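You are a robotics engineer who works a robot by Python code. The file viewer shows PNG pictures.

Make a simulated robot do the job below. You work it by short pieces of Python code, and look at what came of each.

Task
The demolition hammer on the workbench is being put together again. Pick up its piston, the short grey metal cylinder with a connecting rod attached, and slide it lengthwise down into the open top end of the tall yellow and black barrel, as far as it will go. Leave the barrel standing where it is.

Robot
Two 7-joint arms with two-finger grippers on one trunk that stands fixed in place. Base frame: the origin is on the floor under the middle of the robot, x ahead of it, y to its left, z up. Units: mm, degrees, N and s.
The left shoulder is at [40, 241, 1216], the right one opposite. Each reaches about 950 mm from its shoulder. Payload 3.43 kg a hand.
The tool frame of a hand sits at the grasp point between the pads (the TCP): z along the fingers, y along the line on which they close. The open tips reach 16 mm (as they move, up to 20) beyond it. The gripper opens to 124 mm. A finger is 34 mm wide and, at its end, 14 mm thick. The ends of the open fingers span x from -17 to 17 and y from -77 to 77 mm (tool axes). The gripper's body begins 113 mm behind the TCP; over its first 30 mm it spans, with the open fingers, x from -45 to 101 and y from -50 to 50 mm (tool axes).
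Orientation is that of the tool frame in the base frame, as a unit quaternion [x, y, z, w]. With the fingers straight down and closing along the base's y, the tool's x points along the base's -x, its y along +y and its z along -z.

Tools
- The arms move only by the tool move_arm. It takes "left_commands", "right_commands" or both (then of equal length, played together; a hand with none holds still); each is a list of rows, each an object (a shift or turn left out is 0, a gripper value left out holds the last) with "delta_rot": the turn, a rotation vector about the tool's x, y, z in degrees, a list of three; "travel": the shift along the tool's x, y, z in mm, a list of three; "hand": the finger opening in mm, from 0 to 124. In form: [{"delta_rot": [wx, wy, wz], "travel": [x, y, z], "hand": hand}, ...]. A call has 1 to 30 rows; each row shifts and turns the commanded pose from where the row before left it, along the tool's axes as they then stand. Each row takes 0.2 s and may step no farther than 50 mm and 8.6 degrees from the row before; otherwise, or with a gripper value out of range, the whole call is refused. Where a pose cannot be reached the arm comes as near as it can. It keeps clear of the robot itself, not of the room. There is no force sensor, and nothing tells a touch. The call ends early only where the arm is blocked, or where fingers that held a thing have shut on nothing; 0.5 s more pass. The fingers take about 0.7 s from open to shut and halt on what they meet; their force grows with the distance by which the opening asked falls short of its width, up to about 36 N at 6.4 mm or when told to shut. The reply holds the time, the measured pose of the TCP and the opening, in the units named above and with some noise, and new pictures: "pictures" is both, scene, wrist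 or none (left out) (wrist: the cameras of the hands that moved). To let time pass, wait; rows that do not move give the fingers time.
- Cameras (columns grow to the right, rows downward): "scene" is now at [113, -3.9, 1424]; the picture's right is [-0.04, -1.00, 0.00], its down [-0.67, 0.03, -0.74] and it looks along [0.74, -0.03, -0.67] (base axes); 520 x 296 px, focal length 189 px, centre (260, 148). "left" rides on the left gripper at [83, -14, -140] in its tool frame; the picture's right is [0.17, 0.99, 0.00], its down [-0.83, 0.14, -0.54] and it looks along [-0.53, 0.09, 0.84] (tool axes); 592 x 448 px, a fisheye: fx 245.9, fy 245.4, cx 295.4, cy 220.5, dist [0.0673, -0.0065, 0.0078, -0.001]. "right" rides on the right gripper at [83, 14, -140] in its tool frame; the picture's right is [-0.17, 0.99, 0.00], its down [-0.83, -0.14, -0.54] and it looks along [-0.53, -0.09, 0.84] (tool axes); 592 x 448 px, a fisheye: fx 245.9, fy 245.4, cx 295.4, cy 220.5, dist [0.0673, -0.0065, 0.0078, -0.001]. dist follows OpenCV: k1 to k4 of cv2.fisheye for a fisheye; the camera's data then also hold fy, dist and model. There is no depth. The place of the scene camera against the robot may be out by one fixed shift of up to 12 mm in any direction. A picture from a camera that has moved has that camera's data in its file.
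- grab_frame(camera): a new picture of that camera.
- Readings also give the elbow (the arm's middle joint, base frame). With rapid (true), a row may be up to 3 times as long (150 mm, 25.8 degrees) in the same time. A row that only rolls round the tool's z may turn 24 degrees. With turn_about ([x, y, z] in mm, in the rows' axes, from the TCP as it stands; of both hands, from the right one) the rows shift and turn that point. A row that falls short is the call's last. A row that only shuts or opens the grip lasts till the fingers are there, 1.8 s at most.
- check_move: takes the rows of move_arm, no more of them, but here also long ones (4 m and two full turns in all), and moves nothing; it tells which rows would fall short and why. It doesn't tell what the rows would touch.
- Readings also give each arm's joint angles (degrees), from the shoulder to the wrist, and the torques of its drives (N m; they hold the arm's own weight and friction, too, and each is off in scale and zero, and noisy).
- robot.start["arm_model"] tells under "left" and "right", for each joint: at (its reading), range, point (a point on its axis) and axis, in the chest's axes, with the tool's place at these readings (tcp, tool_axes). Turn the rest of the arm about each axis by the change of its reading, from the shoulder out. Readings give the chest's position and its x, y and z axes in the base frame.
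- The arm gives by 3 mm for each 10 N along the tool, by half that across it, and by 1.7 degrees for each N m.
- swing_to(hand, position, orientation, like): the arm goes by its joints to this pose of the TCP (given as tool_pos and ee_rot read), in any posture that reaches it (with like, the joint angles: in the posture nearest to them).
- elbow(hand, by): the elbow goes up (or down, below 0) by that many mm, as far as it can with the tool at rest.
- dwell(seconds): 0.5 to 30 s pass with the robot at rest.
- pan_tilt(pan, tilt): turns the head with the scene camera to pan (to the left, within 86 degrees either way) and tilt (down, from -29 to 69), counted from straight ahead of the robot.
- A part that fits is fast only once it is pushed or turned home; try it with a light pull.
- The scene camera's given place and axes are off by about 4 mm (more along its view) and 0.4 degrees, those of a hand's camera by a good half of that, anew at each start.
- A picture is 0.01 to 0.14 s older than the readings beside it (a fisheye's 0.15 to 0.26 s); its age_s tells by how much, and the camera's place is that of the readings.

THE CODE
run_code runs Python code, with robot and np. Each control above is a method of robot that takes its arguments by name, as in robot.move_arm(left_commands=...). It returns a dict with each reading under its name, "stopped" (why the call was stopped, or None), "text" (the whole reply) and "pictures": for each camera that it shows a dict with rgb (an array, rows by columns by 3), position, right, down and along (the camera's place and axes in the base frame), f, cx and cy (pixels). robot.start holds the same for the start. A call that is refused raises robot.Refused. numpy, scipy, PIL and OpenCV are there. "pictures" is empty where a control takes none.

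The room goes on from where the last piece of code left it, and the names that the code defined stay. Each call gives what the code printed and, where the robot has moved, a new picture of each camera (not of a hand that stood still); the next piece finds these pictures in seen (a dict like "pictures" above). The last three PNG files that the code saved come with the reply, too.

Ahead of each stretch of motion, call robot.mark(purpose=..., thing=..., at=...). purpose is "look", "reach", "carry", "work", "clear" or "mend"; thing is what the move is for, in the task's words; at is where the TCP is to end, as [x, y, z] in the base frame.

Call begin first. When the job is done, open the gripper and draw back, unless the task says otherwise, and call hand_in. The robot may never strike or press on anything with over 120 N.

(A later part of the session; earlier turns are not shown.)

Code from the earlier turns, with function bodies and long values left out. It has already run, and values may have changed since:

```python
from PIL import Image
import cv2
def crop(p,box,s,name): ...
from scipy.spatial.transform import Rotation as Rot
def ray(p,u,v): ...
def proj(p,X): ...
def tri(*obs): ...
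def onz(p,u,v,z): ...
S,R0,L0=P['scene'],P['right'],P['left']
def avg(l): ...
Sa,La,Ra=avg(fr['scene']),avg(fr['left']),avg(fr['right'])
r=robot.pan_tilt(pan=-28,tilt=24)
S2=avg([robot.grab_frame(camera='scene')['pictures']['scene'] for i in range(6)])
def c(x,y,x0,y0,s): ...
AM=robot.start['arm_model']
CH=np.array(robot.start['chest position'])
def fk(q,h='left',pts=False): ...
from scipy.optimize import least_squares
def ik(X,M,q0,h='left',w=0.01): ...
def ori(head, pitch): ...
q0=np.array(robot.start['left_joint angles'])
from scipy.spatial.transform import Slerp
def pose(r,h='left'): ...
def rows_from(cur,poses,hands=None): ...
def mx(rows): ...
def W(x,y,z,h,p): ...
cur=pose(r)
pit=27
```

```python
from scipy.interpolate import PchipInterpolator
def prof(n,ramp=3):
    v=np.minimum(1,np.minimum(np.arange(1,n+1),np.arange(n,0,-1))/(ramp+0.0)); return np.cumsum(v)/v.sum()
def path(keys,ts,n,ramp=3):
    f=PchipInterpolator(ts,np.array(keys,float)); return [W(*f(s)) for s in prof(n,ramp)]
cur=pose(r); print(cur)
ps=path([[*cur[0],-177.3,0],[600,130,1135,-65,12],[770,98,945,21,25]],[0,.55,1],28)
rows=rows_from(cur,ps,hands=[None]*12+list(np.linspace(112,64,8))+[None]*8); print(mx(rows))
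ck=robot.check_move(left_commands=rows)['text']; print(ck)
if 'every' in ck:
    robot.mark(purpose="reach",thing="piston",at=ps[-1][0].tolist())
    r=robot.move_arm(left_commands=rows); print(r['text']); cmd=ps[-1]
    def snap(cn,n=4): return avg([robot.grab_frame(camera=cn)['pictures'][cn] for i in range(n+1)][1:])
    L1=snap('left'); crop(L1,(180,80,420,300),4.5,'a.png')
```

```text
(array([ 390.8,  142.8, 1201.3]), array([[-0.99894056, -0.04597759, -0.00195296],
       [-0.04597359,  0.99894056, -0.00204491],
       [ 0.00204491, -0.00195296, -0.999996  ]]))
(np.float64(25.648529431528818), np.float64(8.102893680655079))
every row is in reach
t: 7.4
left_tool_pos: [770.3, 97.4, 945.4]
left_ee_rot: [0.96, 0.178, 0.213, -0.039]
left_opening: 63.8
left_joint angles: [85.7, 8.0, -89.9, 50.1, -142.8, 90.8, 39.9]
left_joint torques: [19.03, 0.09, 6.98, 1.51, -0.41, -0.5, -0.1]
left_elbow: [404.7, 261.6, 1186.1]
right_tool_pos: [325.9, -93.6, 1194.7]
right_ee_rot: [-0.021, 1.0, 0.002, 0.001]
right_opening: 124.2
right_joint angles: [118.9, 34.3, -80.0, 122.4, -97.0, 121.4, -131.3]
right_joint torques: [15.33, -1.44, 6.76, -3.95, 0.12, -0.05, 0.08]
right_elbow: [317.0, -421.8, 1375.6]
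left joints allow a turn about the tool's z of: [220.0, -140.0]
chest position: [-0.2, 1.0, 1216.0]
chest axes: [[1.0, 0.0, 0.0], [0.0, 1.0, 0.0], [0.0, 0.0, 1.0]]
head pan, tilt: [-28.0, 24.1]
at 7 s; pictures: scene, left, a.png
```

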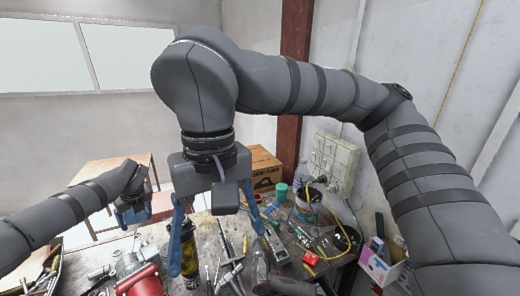

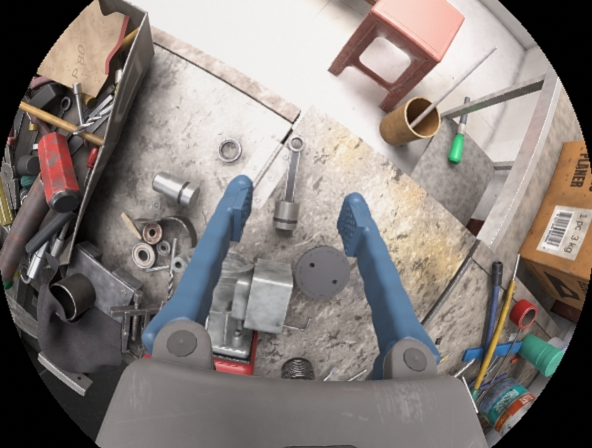

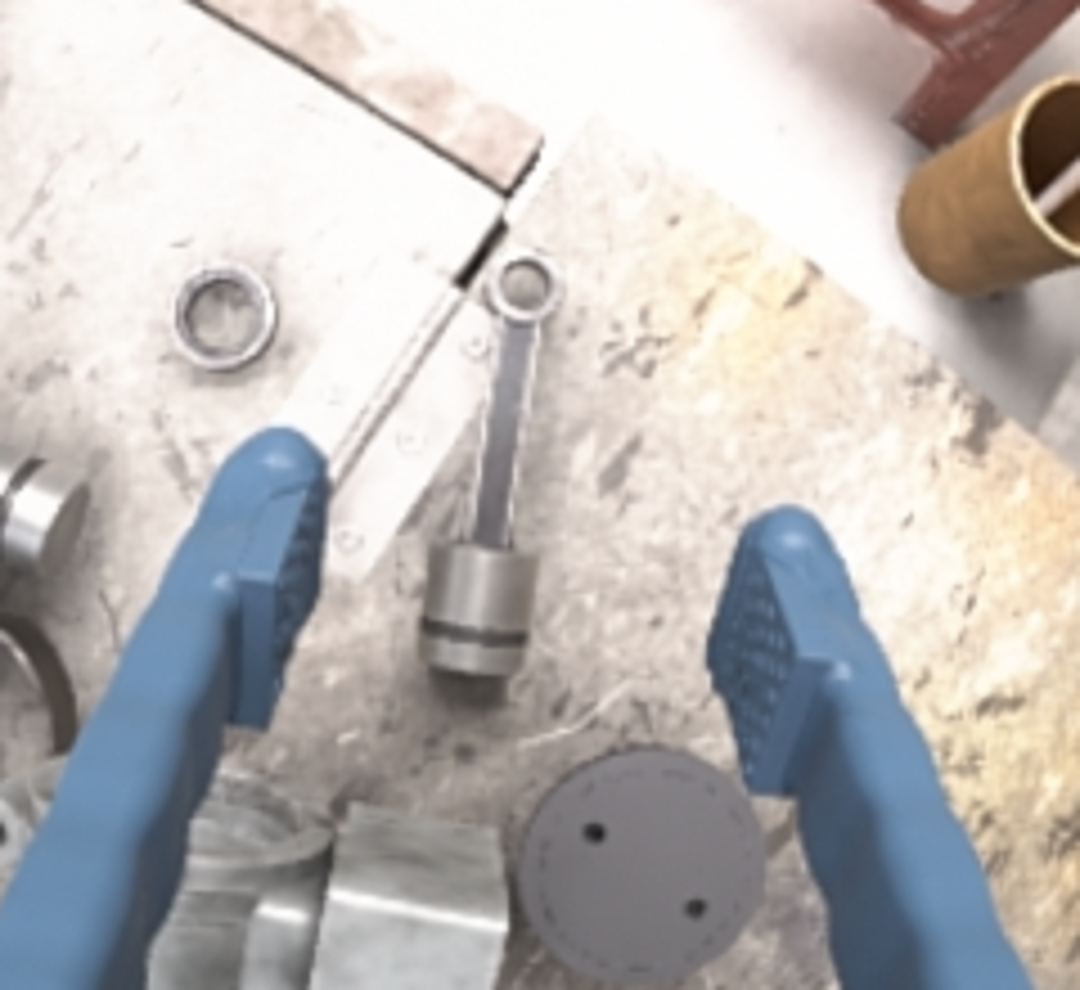

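```python
print({a:b for a,b in L1.items() if a!='rgb'})
k=lambda x,y:c(x,y,180,80,4.5)
print('disc hole',tri((L1,*k(696,908)),(La,*c(96,266,205,195,8))))
print('disc hole2',tri((L1,*k(595,832)),(La,*c(202,303,205,195,8))))
print('ring',tri((L1,*k(224,315)),(La,*c(630,537,205,195,8))))
print('eye',tri((L1,*k(524,285)),(La,*c(425,615,205,195,8))))
print('stain',tri((L1,*k(617,462)),(La,*c(380,560,215,215,13))))
print('stain',tri((L1,*k(792,284)),(La,*c(268,762,215,215,13))))
print('groove',tri((L1,*k(477,635)),(La,*c(455,460,215,215,13))))
print('box',tri((L1,*k(505,928)),(La,*c(240,410,205,195,8))),tri((L1,*k(325,895)),(La,*c(367,405,205,195,8))))
for z in (808,814,820):
    print(z,[onz(L1,*k(*q),z).tolist() for q in [(428,545),(540,558),(420,660),(527,675),(524,285)]])
crop(L1,(255,125,325,240),9,'a.png')
crop(L1,(170,230,350,400),5,'b.png')
```

```text
{'position': array([ 779. ,  117.8, 1107.9]), 'right': array([ 0.4945, -0.8663,  0.0713]), 'down': array([-0.8652, -0.4828,  0.1352]), 'along': array([-0.0828, -0.1285, -0.9882]), 'f': 245.9, 'cx': 295.4, 'cy': 220.5, 'fy': 245.4, 'dist': array([ 0.0673, -0.0065,  0.0078, -0.001 ]), 'model': 'fisheye', 'age_s': 0.181}
disc hole (array([708.6,  -6.8, 809.3]), [0.8, 0.8])
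disc hole2 (array([715.1,  31.3, 810.1]), [1.4, 1.4])
ring (array([790.3, 191.9, 806.6]), [0.7, 0.7])
eye (array([834.9, 123.7, 818.8]), [1.5, 1.5])
stain (array([809. ,  76.4, 797.1]), [1.8, 1.8])
stain (array([880.6,  56.3, 797.3]), [3.4, 3.4])
groove (array([749.8,  91. , 827.1]), [0.2, 0.2])
box (array([700.8,  57.4, 878.5]), [1.1, 1.1]) (array([689.1,  96. , 879.8]), [1.2, 1.2])
808 [[762.8, 113.1, 808.0], [774.6, 84.9, 808.0], [734.1, 99.7, 808.0], [744.8, 71.9, 808.0], [837.0, 125.5, 808.0]]
814 [[763.1, 113.2, 814.0], [774.7, 85.5, 814.0], [735.0, 100.0, 814.0], [745.5, 72.8, 814.0], [835.9, 125.4, 814.0]]
820 [[763.4, 113.3, 820.0], [774.8, 86.2, 820.0], [735.9, 100.4, 820.0], [746.2, 73.7, 820.0], [834.7, 125.2, 820.0]]
at 7 s; pictures: a.png, b.png
```

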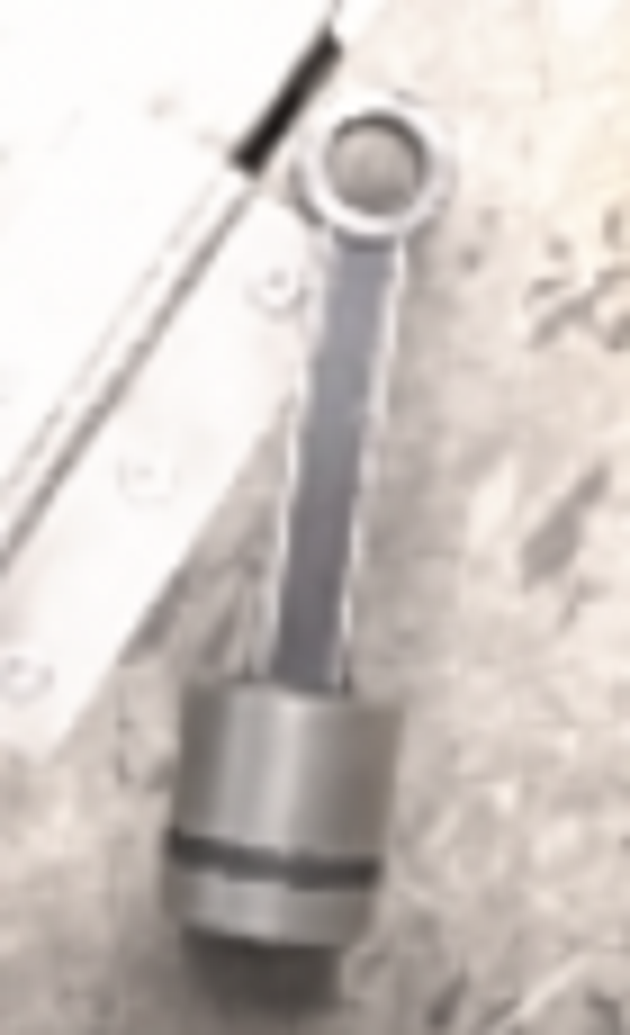

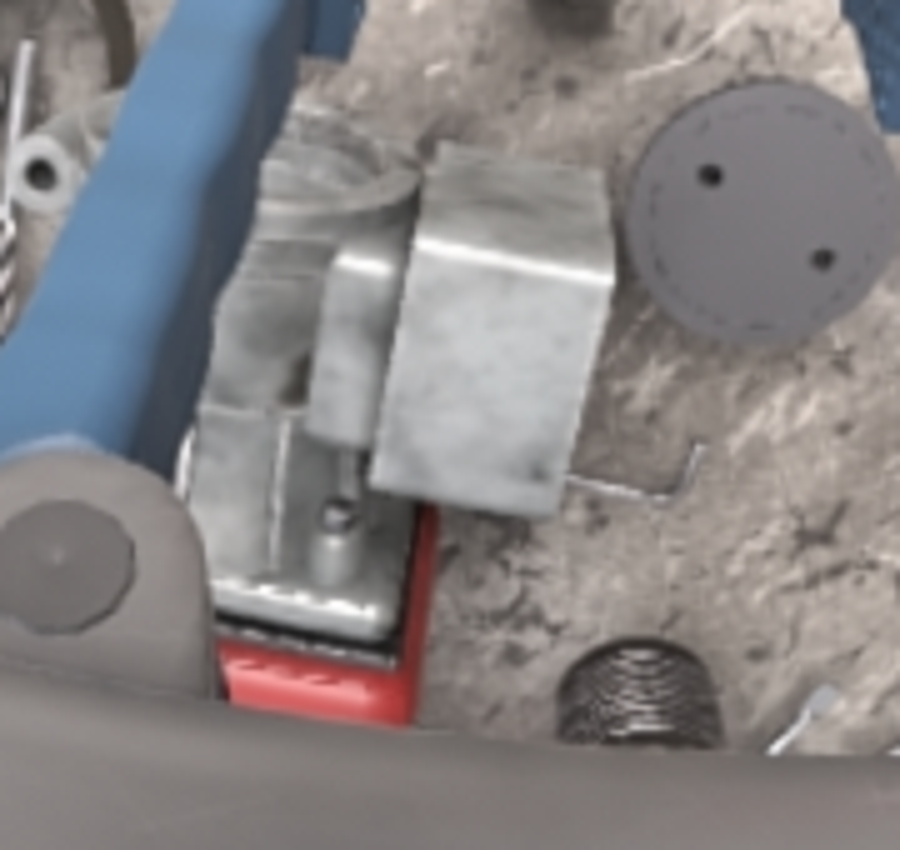

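```python
for pit in (24,25,26,27,28):
    print(pit,robot.check_move(left_commands=rows_from(cmd,[W(792,108.5,855,22,pit),W(799,111.5,818,22,pit)]))['text'])
```

```text
24 left hand would fall short: row 2 (row 2: the arm is stretched; short by 15.0 mm and 0.0 degrees; no clear posture reaches the last pose from here; it does with the tool turned by [-10.0, -27.0, -9.0] degrees about the base axes)
25 left hand would fall short: row 2 (row 2: the arm is stretched; short by 10.0 mm and 0.0 degrees; no clear posture reaches the last pose from here; it does with the tool turned by [-10.0, -27.0, -9.0] degrees about the base axes)
26 every row is in reach
27 every row is in reach
28 every row is in reach
at 7 s; pictures: scene
```

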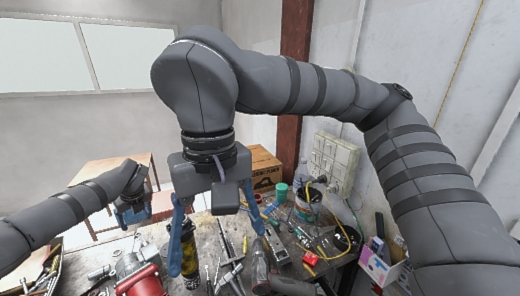

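```python
ps=path([[770,98,945,21,25],[797,110.7,860,22,28]],[0,1],7,2)
robot.mark(purpose="reach",thing="piston",at=[799,111.5,818])
r=robot.move_arm(left_commands=rows_from(cmd,ps,hands=[56,48,40]+[None]*4)); cmd=ps[-1]
def show(r):
    X,M=pose(r); print(X,'err',(X-cmd[0]).round(1),np.degrees(Rot.from_matrix(M@cmd[1].T).as_rotvec()).round(2),'open',r['left_opening'],r['stopped'],r['left_joint angles'],r['left_joint torques'],r['left_elbow'])
show(r)
L2=snap('left'); crop(L2,(200,100,390,290),5.5,'a.png')
```

```text
[797.3 109.8 863.1] err [ 0.3 -0.9  3.1] [-0.   -0.07 -0.01] open 39.6 None [78.7, 1.4, -92.1, 33.8, -140.9, 76.1, 41.6] [19.09, 0.3, 4.48, 1.17, -0.43, -0.49, -0.17] [400.0, 218.8, 1144.0]
at 9 s; pictures: scene, left, a.png
```

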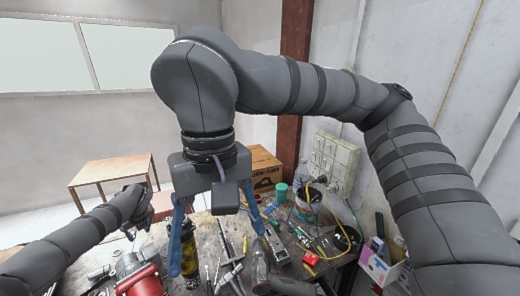

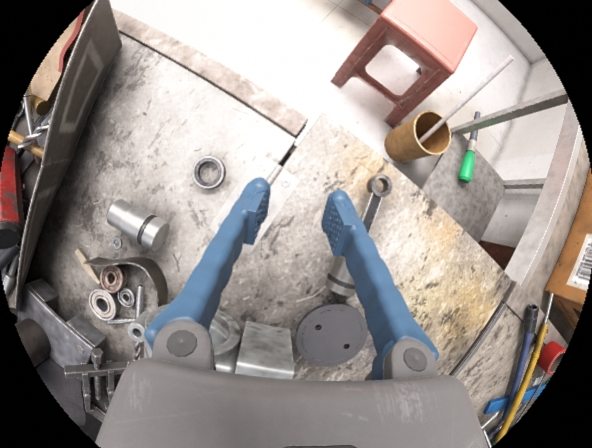

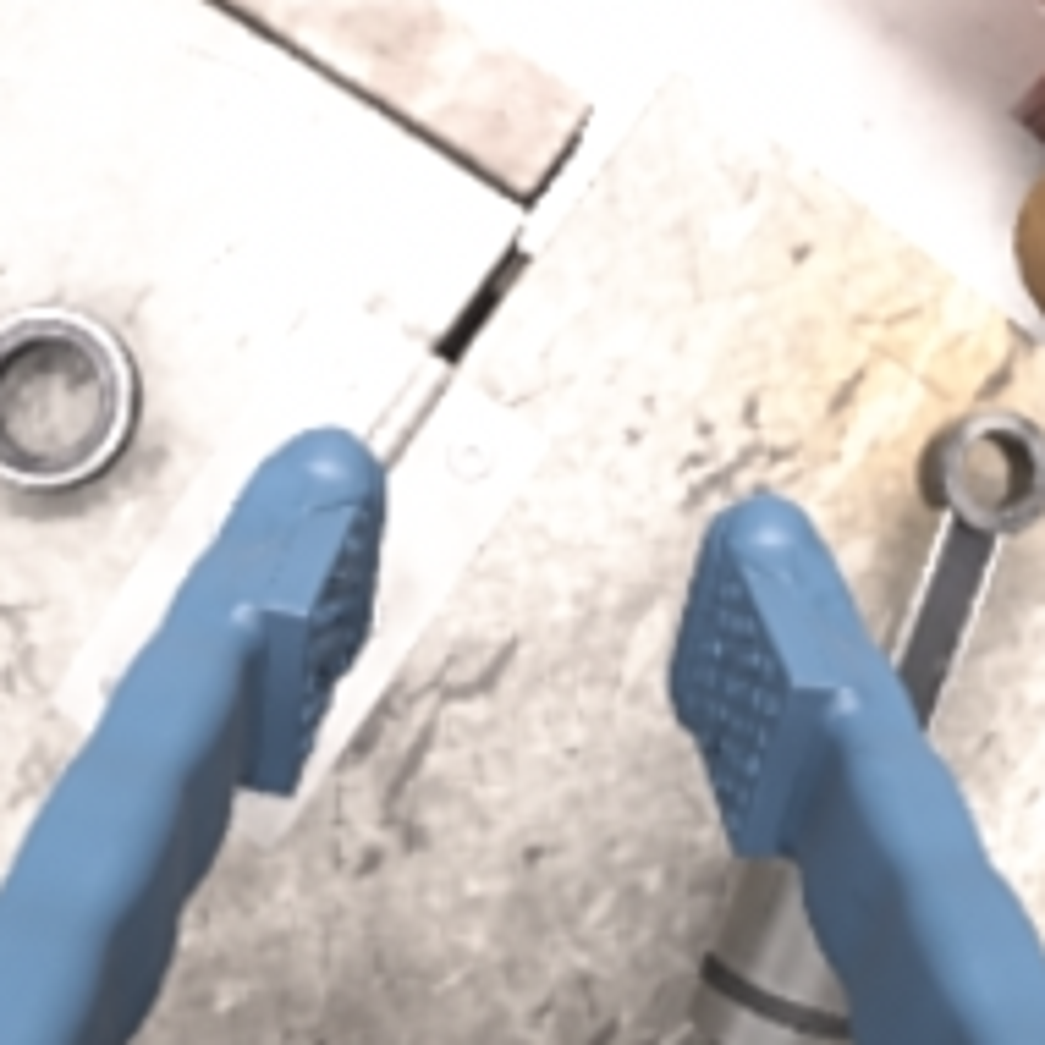

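```python
import time
time.sleep(1.0)
L3=snap('left')
print(L2['position'],L3['position'],np.abs(L3['rgb'][160:310,320:400].astype(float)-L2['rgb'][160:310,320:400]).mean())
crop(L3,(290,160,420,380),4.5,'a.png'); crop(L2,(290,160,420,380),4.5,'b.png')
R3=snap('right'); crop(R3,(310,190,420,310),8,'c.png')
```

```text
[ 797.9  126.9 1024.1] [ 797.9  126.9 1024.1] 6.996583333333334
at 9 s; pictures: a.png, b.png, c.png
```

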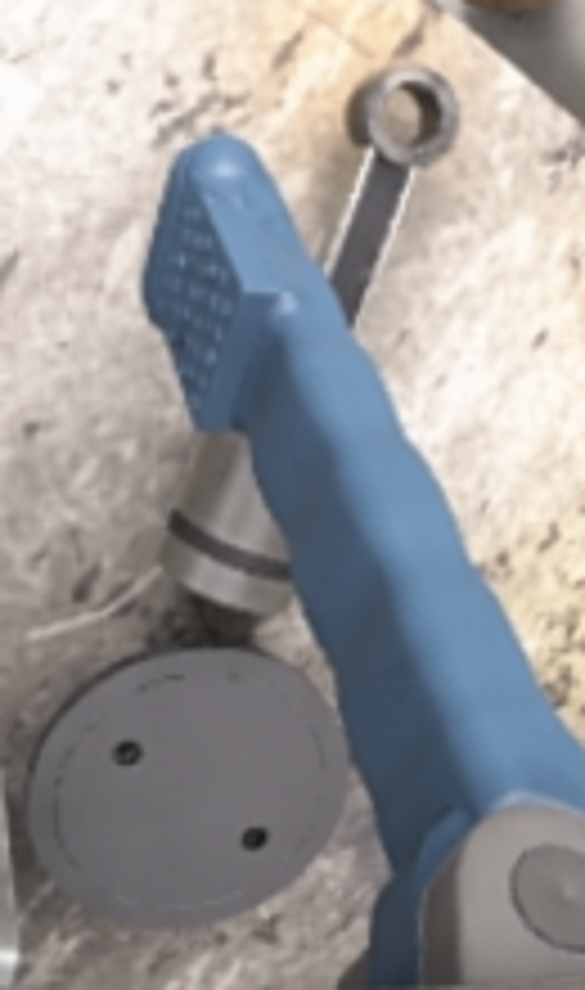

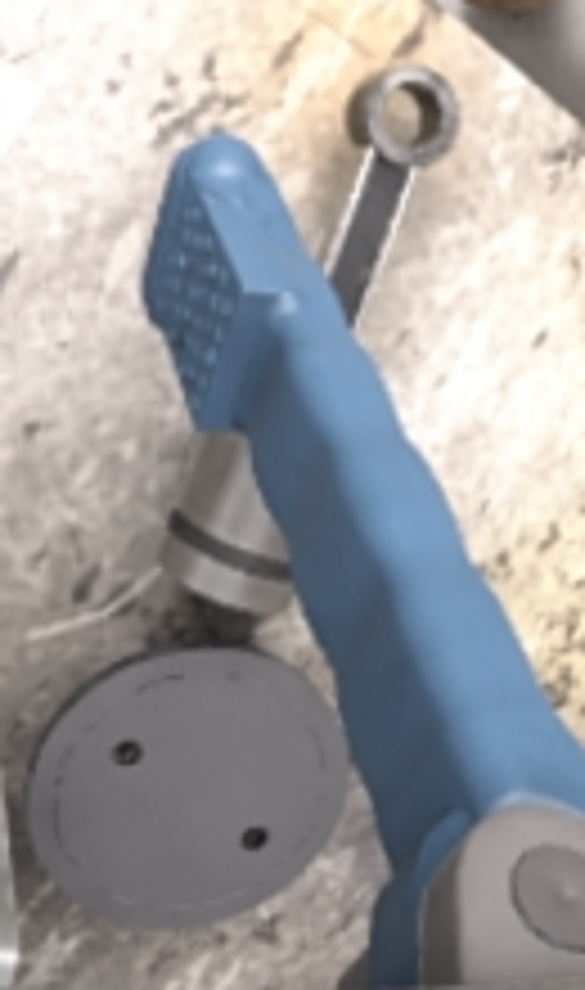

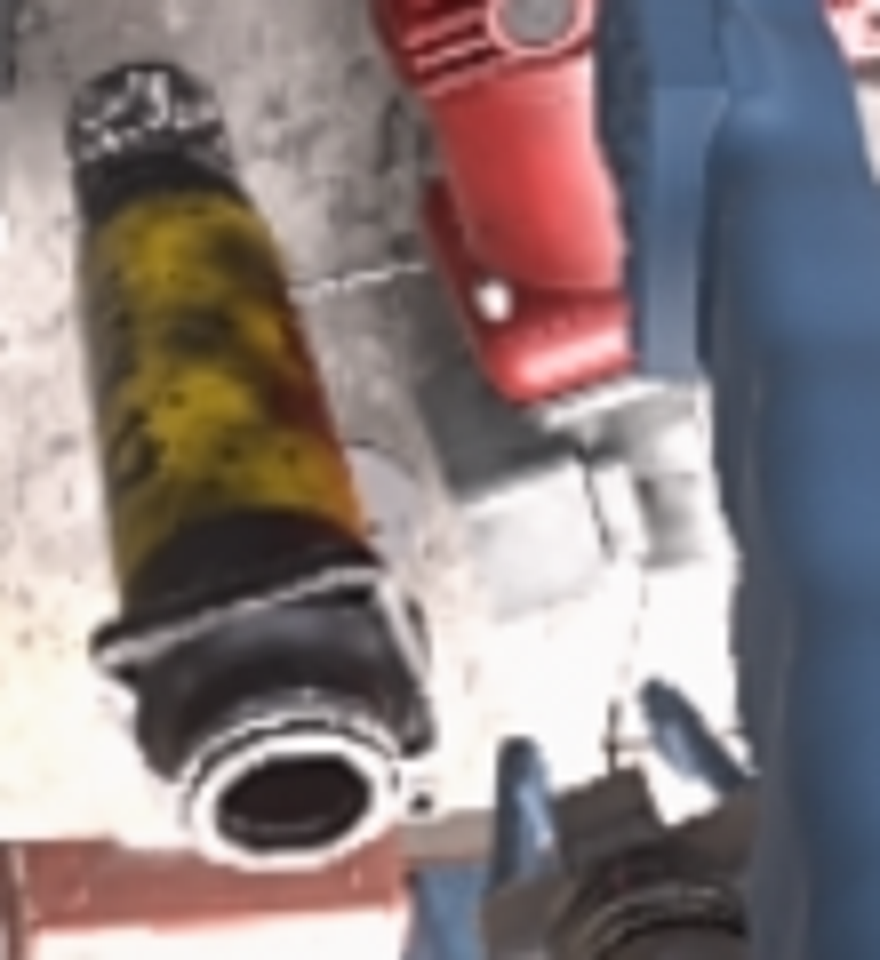

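```python
k3=lambda x,y:c(x,y,290,160,4.5)
print('disc hole',tri((L1,*k(696,908)),(L3,*k3(254,839))),tri((L1,*k(595,832)),(L3,*k3(127,751))))
print('disc hole',tri((La,*c(96,266,205,195,8)),(L3,*k3(254,839))))
print('eye',tri((R3,*c(420,800,310,190,8)),(L3,*k3(412,115))))
for z in (814,820): print([onz(L3,*k3(*q),z).tolist() for q in [(412,115),(392,165),(342,290),(168,515),(160,560)]])
def circ(C,a,rad,n=48):
    a=np.array(a,float);a/=np.linalg.norm(a);u=np.cross(a,[0,0,1.]) if abs(a[2])<.9 else np.cross(a,[1.,0,0]);u/=np.linalg.norm(u);v=np.cross(a,u)
    t=np.linspace(0,2*np.pi,n+1); return np.array(C)+rad*(np.outer(np.cos(t),u)+np.outer(np.sin(t),v))
def over(p,box,s,curves,name,col=(0,255,0)):
    im=Image.fromarray(p['rgb']).crop(box); im=np.array(im.resize((int(im.width*s),int(im.height*s)),Image.BICUBIC))
    for cv in curves:
        uv=(proj(p,cv)+.5-np.array(box[:2]))*s
        cv2.polylines(im,[np.round(uv).astype(np.int32)],False,col,1,cv2.LINE_AA)
    Image.fromarray(im).save(name)
def piston(H,a,up=np.array([0,0,1.]),R=14.75,L=31.5,E=102.3):
    H=np.array(H,float);a=np.array(a,float);a/=np.linalg.norm(a);s=np.cross(up,a);s/=np.linalg.norm(s);n=np.cross(a,s)
    return [circ(H,a,R),circ(H+a*L,a,R),circ(H+a*E+n*6,n,10),circ(H+a*E+n*6,n,6.5),np.array([H+a*L+s*5.5+n*3,H+a*(E-9)+s*5.2+n*3]),np.array([H+a*L-s*5.5+n*3,H+a*(E-9)-s*5.2+n*3])]
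E=onz(L3,*k3(412,115),820); hd=np.radians(20); a=np.array([np.cos(hd),np.sin(hd),0]); H=E-a*102.3-[0,0,6]; print(H)
over(L3,(310,165,410,310),7,piston(H,a),'a.png')
over(L1,(255,125,325,240),9,piston([740.2,86.4,814],[94.8,38.6,0]),'b.png')
```

```text
disc hole (array([ 7.108e+02, -6.000e-01,  8.211e+02]), [0.8, 0.8]) (array([716.8,  36.1, 820.1]), [0.6, 0.6])
disc hole (array([706.5,  -6.3, 812.1]), [0.6, 0.6])
eye (array([856.5,  54. , 819.1]), [0.3, 0.3])
[[857.8, 52.4, 814.0], [846.8, 51.0, 814.0], [819.8, 47.2, 814.0], [763.3, 54.5, 814.0], [754.3, 50.8, 814.0]]
[[856.1, 54.5, 820.0], [845.4, 53.2, 820.0], [819.2, 49.4, 820.0], [764.2, 56.5, 820.0], [755.6, 53.0, 820.0]]
[759.96944489  19.51133934 814.        ]
at 9 s; pictures: a.png, b.png
```

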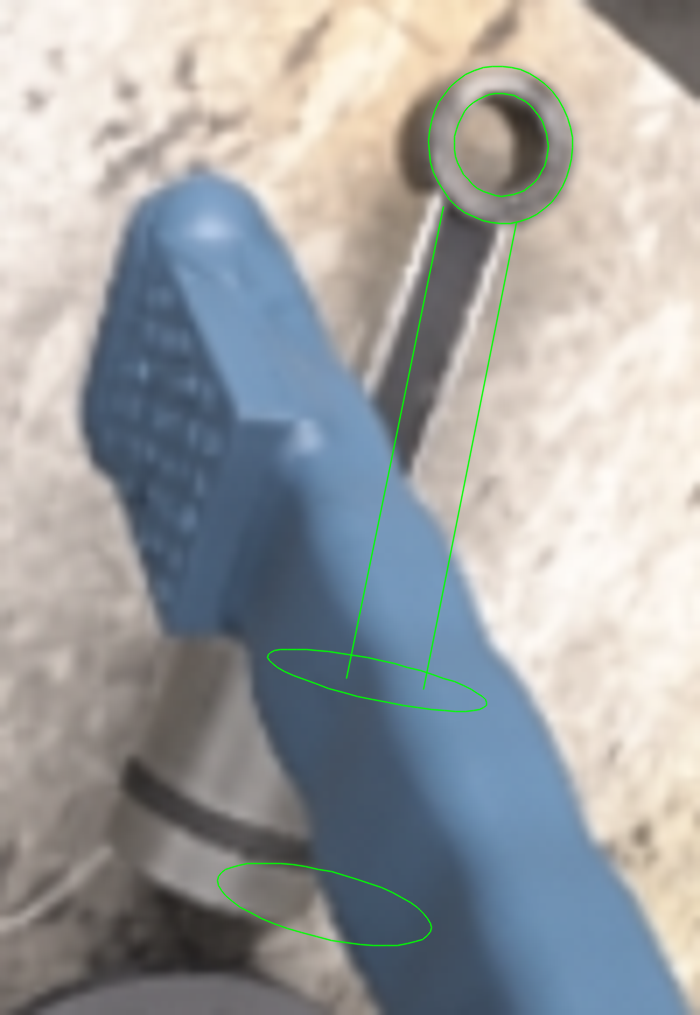

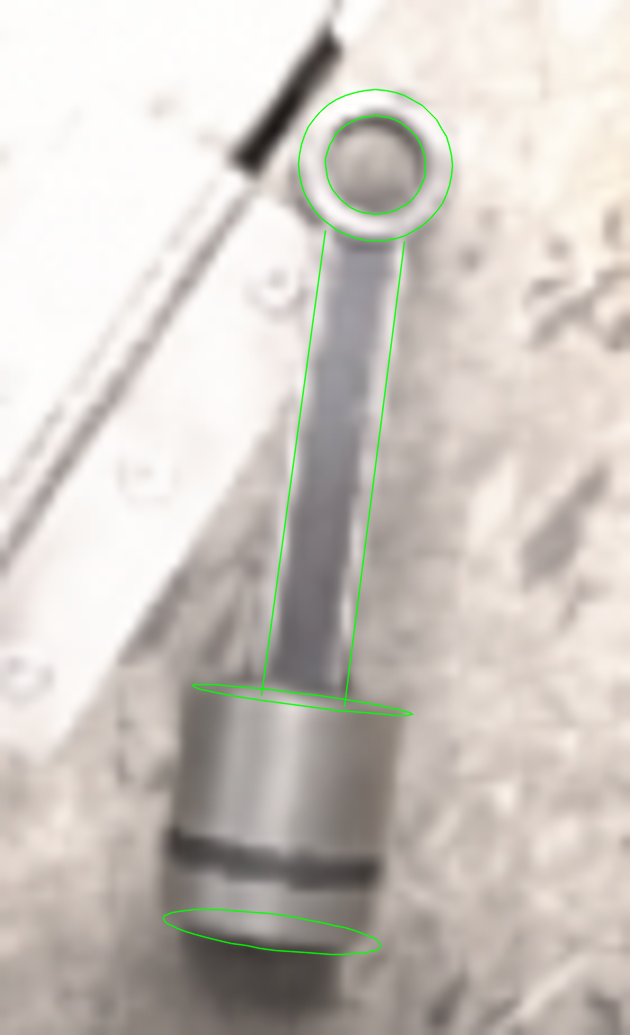

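```python
hd=np.radians(10.3); a=np.array([np.cos(hd),np.sin(hd),0]); H=E-a*102.3-[0,0,6]; print(H)
over(L3,(310,165,410,310),7,piston(H,a),'a.png')
for d in (25,60,64):
  G=H+a*d; print(G)
  for pit in (22,24,26,28,30,32,34,36):
    X,M=W(G[0],G[1],818,10.3,pit)
    q,e=ik(X,M,np.array(r['left_joint angles']))
    print(pit,q.round(),round(e,1),robot.check_move(left_commands=rows_from(cmd,[W(G[0],G[1],855,10.3,pit),(X,M)]))['text'][:110])
```

```text
[755.44856062  36.20853339 814.        ]
[780.04568657  40.67858877 814.        ]
22 [  75.  -13.  -86.   10. -134.   69.   21.] 3.3 left hand would fall short: row 2 (row 2: the arm is stretched; short by 12.0 mm and 0.0 degrees; no clear pos
24 [  75.  -10.  -88.   17. -135.   69.   26.] 0.0 every row is in reach
26 [  74.   -6.  -90.   26. -138.   69.   32.] 0.0 every row is in reach
28 [  74.   -4.  -92.   32. -140.   69.   37.] 0.0 every row is in reach
30 [  74.   -2.  -93.   36. -143.   68.   41.] 0.0 every row is in reach
32 [  74.   -1.  -94.   39. -146.   68.   45.] 0.0 every row is in reach
34 [  74.    0.  -95.   42. -148.   68.   49.] 0.0 every row is in reach
36 [  74.    1.  -95.   45. -151.   67.   52.] 0.0 every row is in reach
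[814.4816629  46.9366663 814.       ]
22 [  75.  -12.  -86.   10. -131.   63.   21.] 24.6 left hand would fall short: row 1, 2 (row 1: the arm is stretched; short by 40.0 mm and 8.0 degrees; no clear 
24 [  74.  -12.  -84.   10. -134.   62.   23.] 20.5 left hand would fall short: row 1, 2 (row 1: the arm is stretched; short by 34.0 mm and 6.0 degrees; no clear 
26 [  74.  -12.  -84.   10. -136.   61.   24.] 16.6 left hand would fall short: row 1, 2 (row 1: the arm is stretched; short by 29.0 mm and 5.0 degrees; no clear 
28 [  74.  -12.  -85.   10. -136.   60.   26.] 12.7 left hand would fall short: row 1, 2 (row 1: the arm is stretched; short by 20.0 mm and 3.0 degrees; no clear 
30 [  73.  -13.  -87.   10. -137.   58.   28.] 8.9 left hand would fall short: row 1, 2 (row 1: the arm is stretched; short by 6.0 mm and 1.0 degrees; no clear p
32 [  73.  -13.  -88.   10. -137.   57.   30.] 5.3 left hand would fall short: row 2 (row 2: the arm is stretched; short by 21.0 mm and 0.0 degrees; no clear pos
34 [  73.  -13.  -89.   10. -138.   56.   32.] 1.7 every row is in reach
36 [  73.   -9.  -92.   19. -142.   58.   39.] 0.0 every row is in reach
[818.41720305  47.65187516 814.        ]
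22 [  75.  -11.  -86.   10. -131.   62.   22.] 27.1 left hand would fall short: row 1, 2 (row 1: the arm is stretched; short by 43.0 mm and 9.0 degrees; no clear 
24 [  74.  -12.  -84.   10. -134.   61.   23.] 23.0 left hand would fall short: row 1, 2 (row 1: the arm is stretched; short by 39.0 mm and 7.0 degrees; no clear 
26 [  74.  -12.  -84.   10. -136.   60.   24.] 19.1 left hand would fall short: row 1, 2 (row 1: the arm is stretched; short by 34.0 mm and 6.0 degrees; no clear 
28 [  74.  -12.  -85.   10. -137.   59.   26.] 15.2 left hand would fall short: row 1, 2 (row 1: the arm is stretched; short by 27.0 mm and 5.0 degrees; no clear 
30 [  73.  -13.  -86.   10. -137.   58.   28.] 11.4 left hand would fall short: row 1, 2 (row 1: the arm is stretched; short by 15.0 mm and 2.0 degrees; no clear 
32 [  73.  -13.  -87.   10. -138.   57.   30.] 7.8 left hand would fall short: row 2 (row 2: the arm is stretched; short by 35.0 mm and 0.0 degrees; no clear pos
34 [  73.  -13.  -89.   10. -138.   55.   32.] 4.3 left hand would fall short: row 2 (row 2: the arm is stretched; short by 17.0 mm and 0.0 degrees; no clear pos
36 [  73.  -13.  -90.   10. -139.   54.   35.] 0.9 every row is in reach
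at 9 s; pictures: scene, a.png
```

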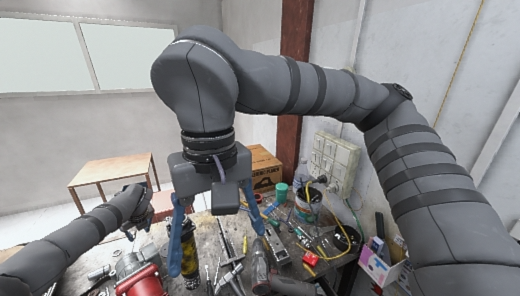

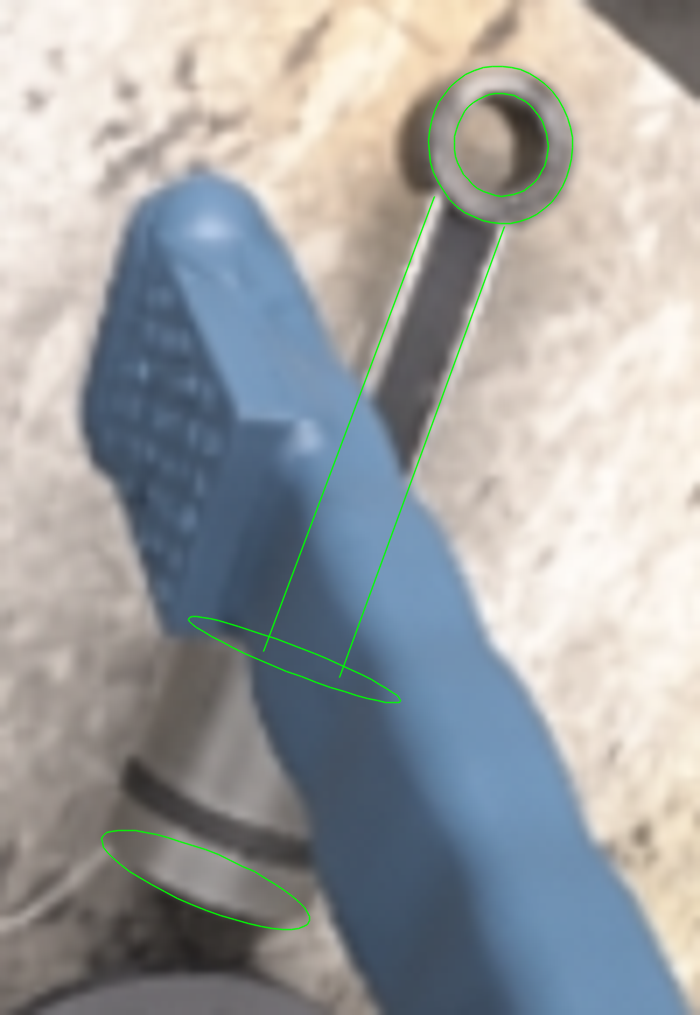

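```python
Xc,Mc=pose(r)
def intool(p,X,M):
    q=dict(p); q['position']=M.T@(p['position']-X)
    for n in ('right','down','along'): q[n]=M.T@p[n]
    return q
T3=intool(L3,Xc,Mc); print(T3['position'],T3['along'])
def ony(p,u,v,y):
    o,d=ray(p,u,v); return (o+d*(y-o[1])/d[1]).round(1)
for q in [(160,235),(240,418),(205,630),(170,630),(90,460),(82,390),(135,215),(160,195)]:
    print(q,ony(T3,*c(*q,310,165,7),19.8))
print('tip',ony(T3,*c(200,172,310,165,7),27))
def grasp(G,head,pit,roll,zoff):
    h=np.radians(head); a=np.array([np.cos(h),np.sin(h),0])
    M=Rot.from_rotvec(-a*np.radians(roll)).as_matrix()@ori(head,pit)
    return G-M[:,2]*zoff,M
G=H+a*62
for roll in (10,15,20):
  for pit in (24,26,28,30,32):
    X,M=grasp(G,10.3,pit,roll,7)
    q,e=ik(X,M,np.array(r['left_joint angles'])); pp=fk(q,pts=True)[2]
    print(roll,pit,q.round(),round(e,1),pp[[3,5]].round().tolist(),robot.check_move(left_commands=rows_from(cmd,[(X+[0,0,30],M),(X,M)]))['text'][:90])
print('vise ring',tri((La,*c(430,470,270,110,5.5)),(Sa,*c(690,470,60,110,6))))
print('vise jaw',tri((La,*c(742,78,270,110,5.5)),(Sa,*c(420,810,60,110,6))),tri((La,*c(472,15,270,110,5.5)),(Sa,*c(650,768,60,110,6))))
print('red',tri((L0,*c(515,470,120,100,4.5)),(R0,*c(638,478,230,130,4.5))),tri((L0,*c(787,347,120,100,4.5)),(R0,*c(848,282,230,130,4.5))))
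```

```text
[  81.89533258  -15.55492165 -138.79830299] [-0.53127321  0.08913168  0.84245013]
(160, 235) [14.6 19.8  1. ]
(240, 418) [ 19.   19.8 -36.2]
(205, 630) [  5.2  19.8 -43.7]
(170, 630) [ -1.2  19.8 -36.3]
(90, 460) [-13.1  19.8   4.1]
(82, 390) [-12.1  19.8  15.8]
(135, 215) [10.6 19.8 12.8]
(160, 195) [16.8 19.8  4.9]
tip [13.2 27.  20.1]
10 24 [  74.   -9.  -80.   10. -126.   58.   19.] 8.1 [[384.0, 153.0, 1123.0], [697.0, 71.0, 1039.0]] left hand would fall short: row 1, 2 (row 1: the arm is stretched; short by 7.0 mm and 2.0
10 26 [  74.  -10.  -80.   10. -128.   57.   21.] 3.9 [[383.0, 151.0, 1122.0], [695.0, 68.0, 1036.0]] left hand would fall short: row 2 (row 2: the arm is stretched; short by 17.0 mm and 0.0 d
10 28 [  73.   -8.  -81.   14. -130.   56.   25.] 0.0 [[384.0, 160.0, 1118.0], [693.0, 64.0, 1033.0]] every row is in reach
10 30 [  73.   -3.  -84.   25. -134.   57.   34.] 0.0 [[388.0, 190.0, 1110.0], [686.0, 62.0, 1029.0]] every row is in reach
10 32 [  72.   -1.  -86.   30. -138.   56.   39.] 0.0 [[389.0, 205.0, 1106.0], [678.0, 60.0, 1024.0]] every row is in reach
15 24 [  73.   -8.  -76.   10. -123.   56.   17.] 3.2 [[386.0, 162.0, 1122.0], [700.0, 88.0, 1036.0]] left hand would fall short: row 2 (row 2: the arm is stretched; short by 9.0 mm and 0.0 de
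15 26 [  73.   -5.  -78.   18. -127.   56.   23.] 0.0 [[388.0, 181.0, 1114.0], [697.0, 85.0, 1033.0]] every row is in reach
15 28 [  72.   -1.  -80.   26. -130.   55.   31.] 0.0 [[389.0, 206.0, 1107.0], [690.0, 83.0, 1029.0]] every row is in reach
15 30 [  71.    1.  -82.   32. -133.   54.   37.] 0.0 [[389.0, 220.0, 1102.0], [682.0, 80.0, 1025.0]] every row is in reach
15 32 [  71.    3.  -83.   36. -137.   54.   42.] 0.0 [[388.0, 230.0, 1099.0], [675.0, 78.0, 1020.0]] every row is in reach
20 24 [  72.   -3.  -73.   17. -122.   55.   18.] 0.0 [[389.0, 191.0, 1112.0], [701.0, 106.0, 1030.0]] every row is in reach
20 26 [  71.    1.  -76.   26. -126.   54.   26.] 0.0 [[388.0, 216.0, 1102.0], [694.0, 104.0, 1027.0]] every row is in reach
20 28 [  70.    3.  -78.   32. -129.   53.   32.] 0.0 [[388.0, 231.0, 1097.0], [686.0, 101.0, 1023.0]] every row is in reach
20 30 [  70.    5.  -79.   36. -132.   51.   38.] 0.0 [[386.0, 241.0, 1094.0], [679.0, 98.0, 1019.0]] every row is in reach
20 32 [  69.    6.  -80.   39. -135.   50.   43.] 0.0 [[385.0, 249.0, 1090.0], [672.0, 95.0, 1015.0]] every row is in reach
vise ring (array([510.2, 276.1, 885.1]), [3.5, 3.5])
vise jaw (array([336.7, 351.3, 867.6]), [0.7, 0.7]) (array([342.4, 241.6, 888.6]), [0.3, 0.3])
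red (array([578.8,  47.6, 895.7]), [4.3, 4.3]) (array([501. , 163.5, 864. ]), [0.1, 0.1])
at 9 s; pictures: scene
```

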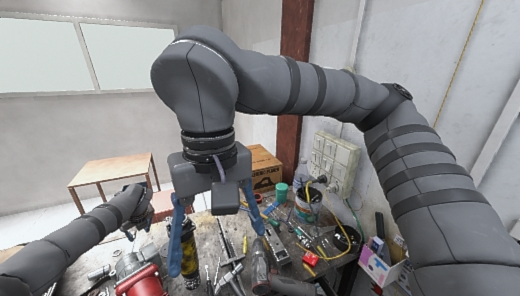

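```python
g=robot.grab_frame(camera='left'); print([k_ for k_ in g if 'left' in k_]); 
if 'left_tool_pos' in g: show(g)
def lin(A,B,n,ramp=2,bump=0):
    sl=Slerp([0,1],Rot.from_matrix([A[1],B[1]]))
    return [(A[0]+(B[0]-A[0])*s+np.array([0,0,bump*4*s*(1-s)]),sl(min(s,1)).as_matrix()) for s in prof(n,ramp)]
Xg,Mg=grasp(G,10.3,29,12,10)
ps=lin(cmd,(Xg+[-2,3,24],Mg),7,2,bump=5)
rows=rows_from(cmd,ps,hands=[None]*3+[30]+[None]*3)
ck=robot.check_move(left_commands=rows_from(cmd,ps+[(Xg-[0,0,2],Mg)]))['text'];print(ck)
if 'every' in ck:
    robot.mark(purpose="reach",thing="piston",at=Xg.round().tolist())
    r=robot.move_arm(left_commands=rows); cmd=ps[-1]; show(r)
    L4=snap('left'); g=robot.grab_frame(camera='left')
    if 'left_tool_pos' in g: show(g)
    over(L4,(220,120,370,330),5,piston(H,a),'a.png')
```

```text
[]
every row is in reach
[809.7  51.5 846.9] err [0.3 0.3 0.3] [0.07 0.17 0.3 ] open 29.6 None [74.5, 2.2, -84.0, 34.8, -134.5, 61.0, 36.3] [19.35, -1.04, 5.45, 2.62, -0.16, -0.7, -0.18] [393.8, 224.8, 1121.0]
at 11 s; pictures: scene, left, a.png
```

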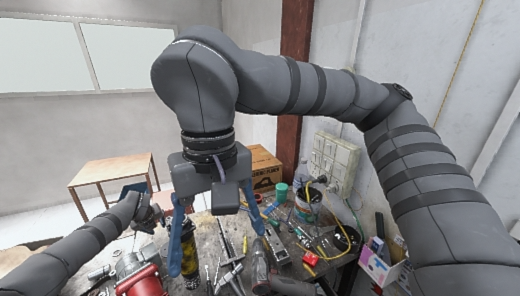

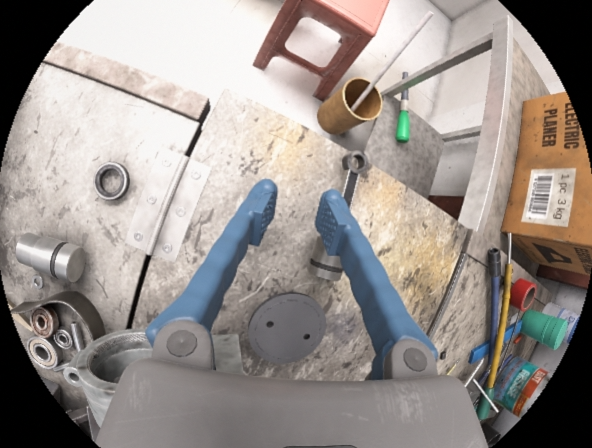

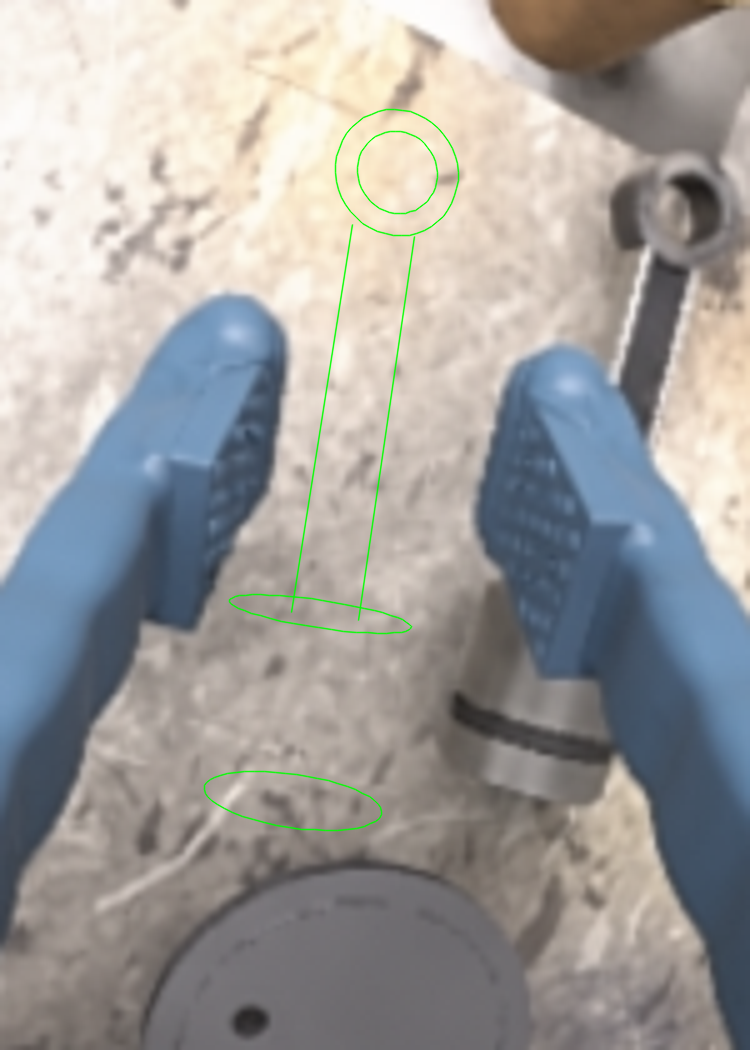

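```python
print(r['t'])
r=robot.dwell(seconds=1.0); show(r); print(r['t'])
L5=snap('left'); R5=snap('right')
k4=lambda x,y:c(x,y,220,120,5)
print('disc hole',tri((L4,*k4(250,1021)),(L3,*k3(127,751))),tri((L4,*k4(250,1021)),(L1,*k(595,832))),tri((L4,*k4(250,1021)),(La,*c(202,303,205,195,8))))
print('stain',tri((L4,*k4(408,88)),(L3,*k3(410,40))),tri((L4,*k4(408,88)),(L1,*k(792,284))))
print(onz(L4,*k4(688,208),820))
a_=Image.fromarray(L4['rgb']).crop((290,135,390,300)).resize((600,990),Image.BICUBIC)
b_=Image.fromarray(L5['rgb']).crop((290,135,390,300)).resize((600,990),Image.BICUBIC)
Image.fromarray(np.hstack([a_,b_])).save('a.png')
crop(R5,(290,210,400,320),8,'c.png')
```

```text
11.4
[809.7  51.6 847. ] err [0.3 0.4 0.4] [0.07 0.17 0.3 ] open 29.6 None [74.4, 2.3, -84.0, 34.8, -134.5, 61.0, 36.3] [19.8, -0.37, 5.21, 1.74, -0.12, -0.59, -0.23] [393.8, 224.8, 1121.0]
12.4
disc hole (array([705.5,  24.3, 794.1]), [0.8, 0.8]) (array([717.6,  34.5, 820.8]), [1.3, 1.3]) (array([713.8,  30.3, 812.5]), [0.1, 0.1])
stain (array([887.1,  45.8, 767.8]), [0.3, 0.3]) (array([827.2,  87.4, 951.5]), [2.9, 2.9])
[870.6   4.6 820. ]
at 12 s; pictures: scene, a.png, c.png
```

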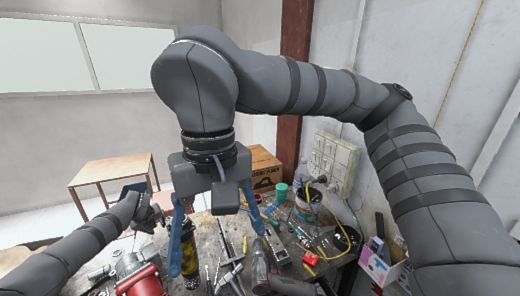

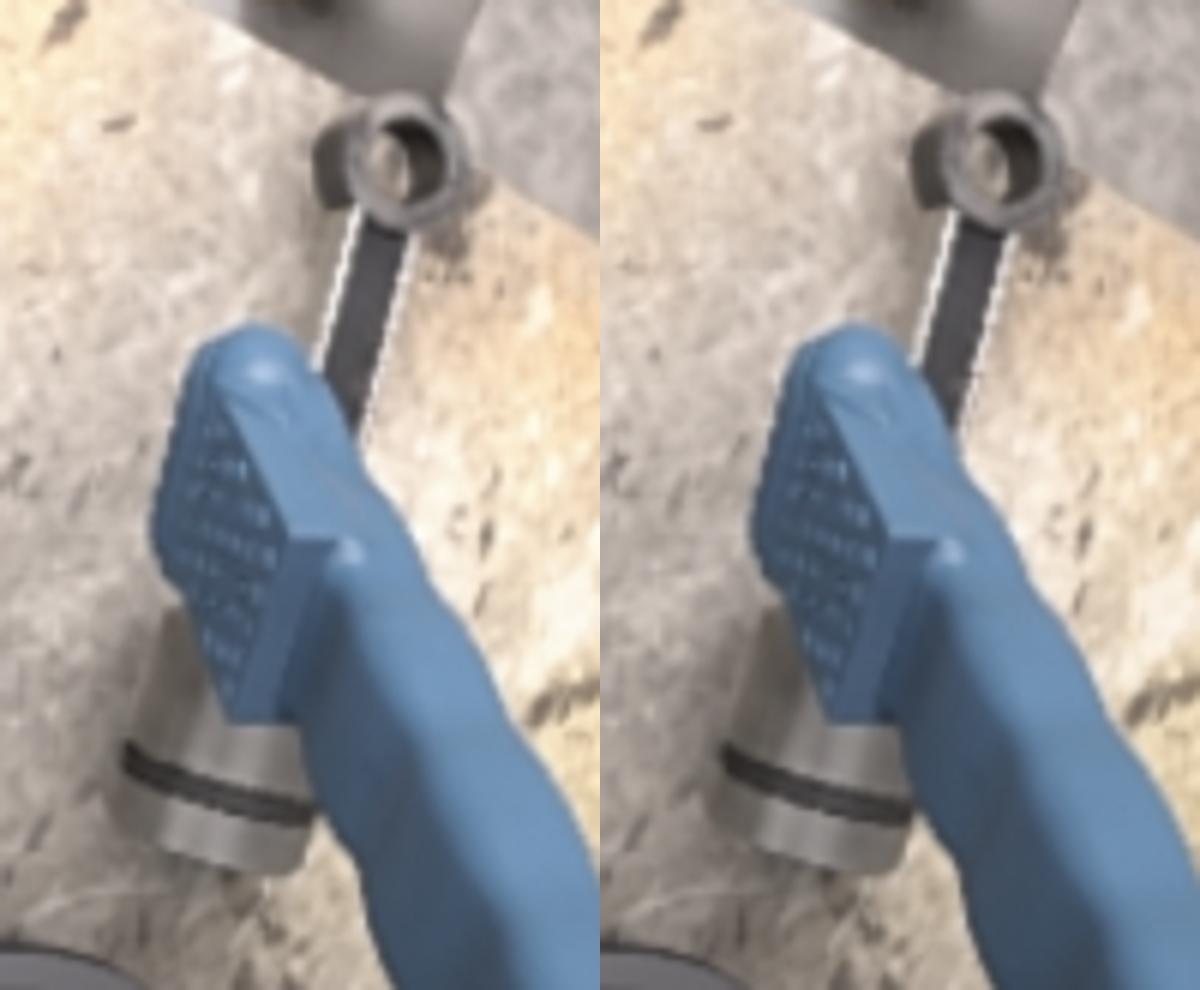

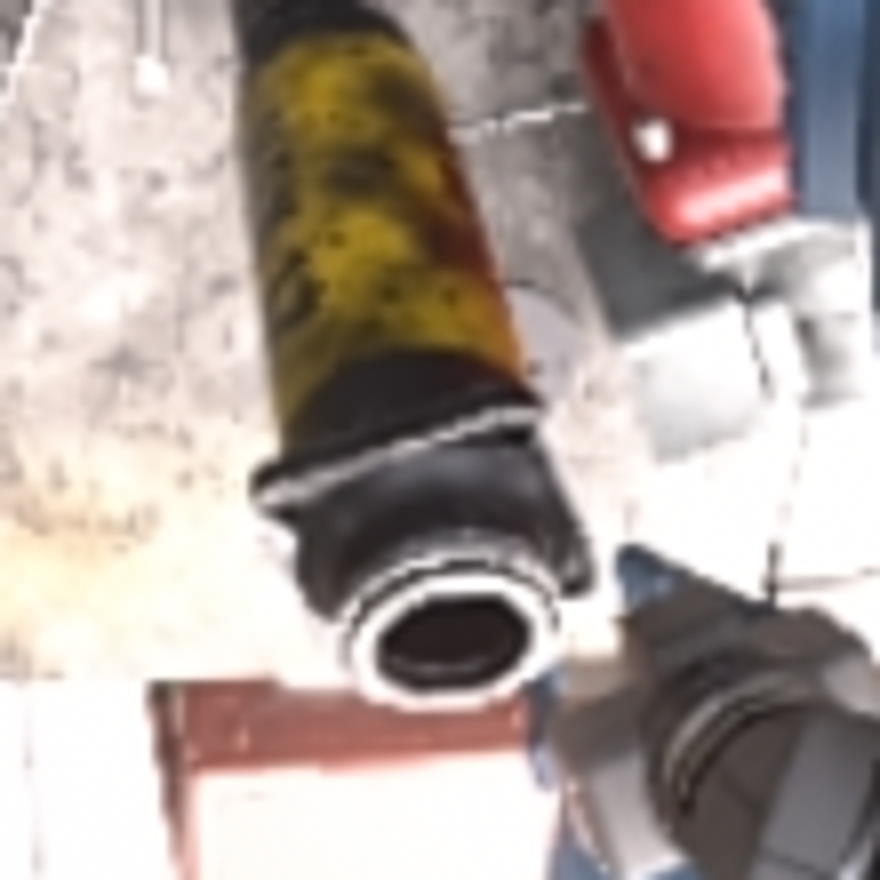

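```python
k5=lambda x,y:c(x,y,290,135,6)
E=onz(L5,*k5(406,162),820); print(E,onz(L5,*k5(124,748),820))
hd=np.radians(7.5); a=np.array([np.cos(hd),np.sin(hd),0]); H=E-a*102.3-[0,0,6]; print(H)
over(L5,(290,135,390,300),6,piston(H,a),'a.png')
B=np.array([550.9,-39.8,1068.7])
def segd(p,q_,X):
    d=(q_-p)[:2]; t=np.clip((X-p)[:2]@d/(d@d),0,1); return np.linalg.norm((p+(q_-p)*t-X)[:2])
for d,zo in ((17,6),(62,10)):
  for roll in (0,8,15,22):
    for pit in range(20,60,2):
        X,M=grasp(H+a*d,7.5,pit,roll,zo)
        q,e=ik(X,M,np.array(r['left_joint angles'])); pp=fk(q,pts=True)[2]
        if e<.1 and q[3]>22:
            print(d,roll,pit,q.round(),pp[[3,5]].round().tolist(),'barrel dist',round(segd(pp[3],pp[5],B))); break
crop(R5,(250,200,592,448),3,'b.png')
```

```text
[870.3   4.5 820. ] [779.8  17.6 820. ]
[768.87519068  -8.85282946 814.        ]
17 0 32 [  73.  -10.  -92.   26. -142.   64.   39.] [[379.0, 146.0, 1114.0], [654.0, -24.0, 1027.0]] barrel dist 68
17 8 26 [  73.   -8.  -85.   23. -134.   63.   31.] [[383.0, 158.0, 1115.0], [672.0, 10.0, 1037.0]] barrel dist 100
17 15 24 [  72.   -4.  -81.   29. -130.   60.   30.] [[387.0, 189.0, 1108.0], [677.0, 39.0, 1035.0]] barrel dist 128
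17 22 20 [  71.   -3.  -74.   25. -122.   59.   20.] [[387.0, 192.0, 1105.0], [689.0, 70.0, 1033.0]] barrel dist 153
62 0 50 [  70.  -11.  -97.   24. -161.   51.   62.] [[370.0, 141.0, 1091.0], [637.0, -26.0, 978.0]] barrel dist 57
62 8 42 [  71.   -8.  -90.   24. -148.   49.   51.] [[378.0, 158.0, 1098.0], [658.0, 3.0, 1002.0]] barrel dist 89
62 15 38 [  70.   -5.  -84.   27. -140.   46.   46.] [[382.0, 178.0, 1097.0], [668.0, 30.0, 1008.0]] barrel dist 116
62 22 34 [  69.   -4.  -77.   25. -130.   44.   36.] [[383.0, 189.0, 1095.0], [679.0, 59.0, 1010.0]] barrel dist 142
at 12 s; pictures: a.png, b.png
```

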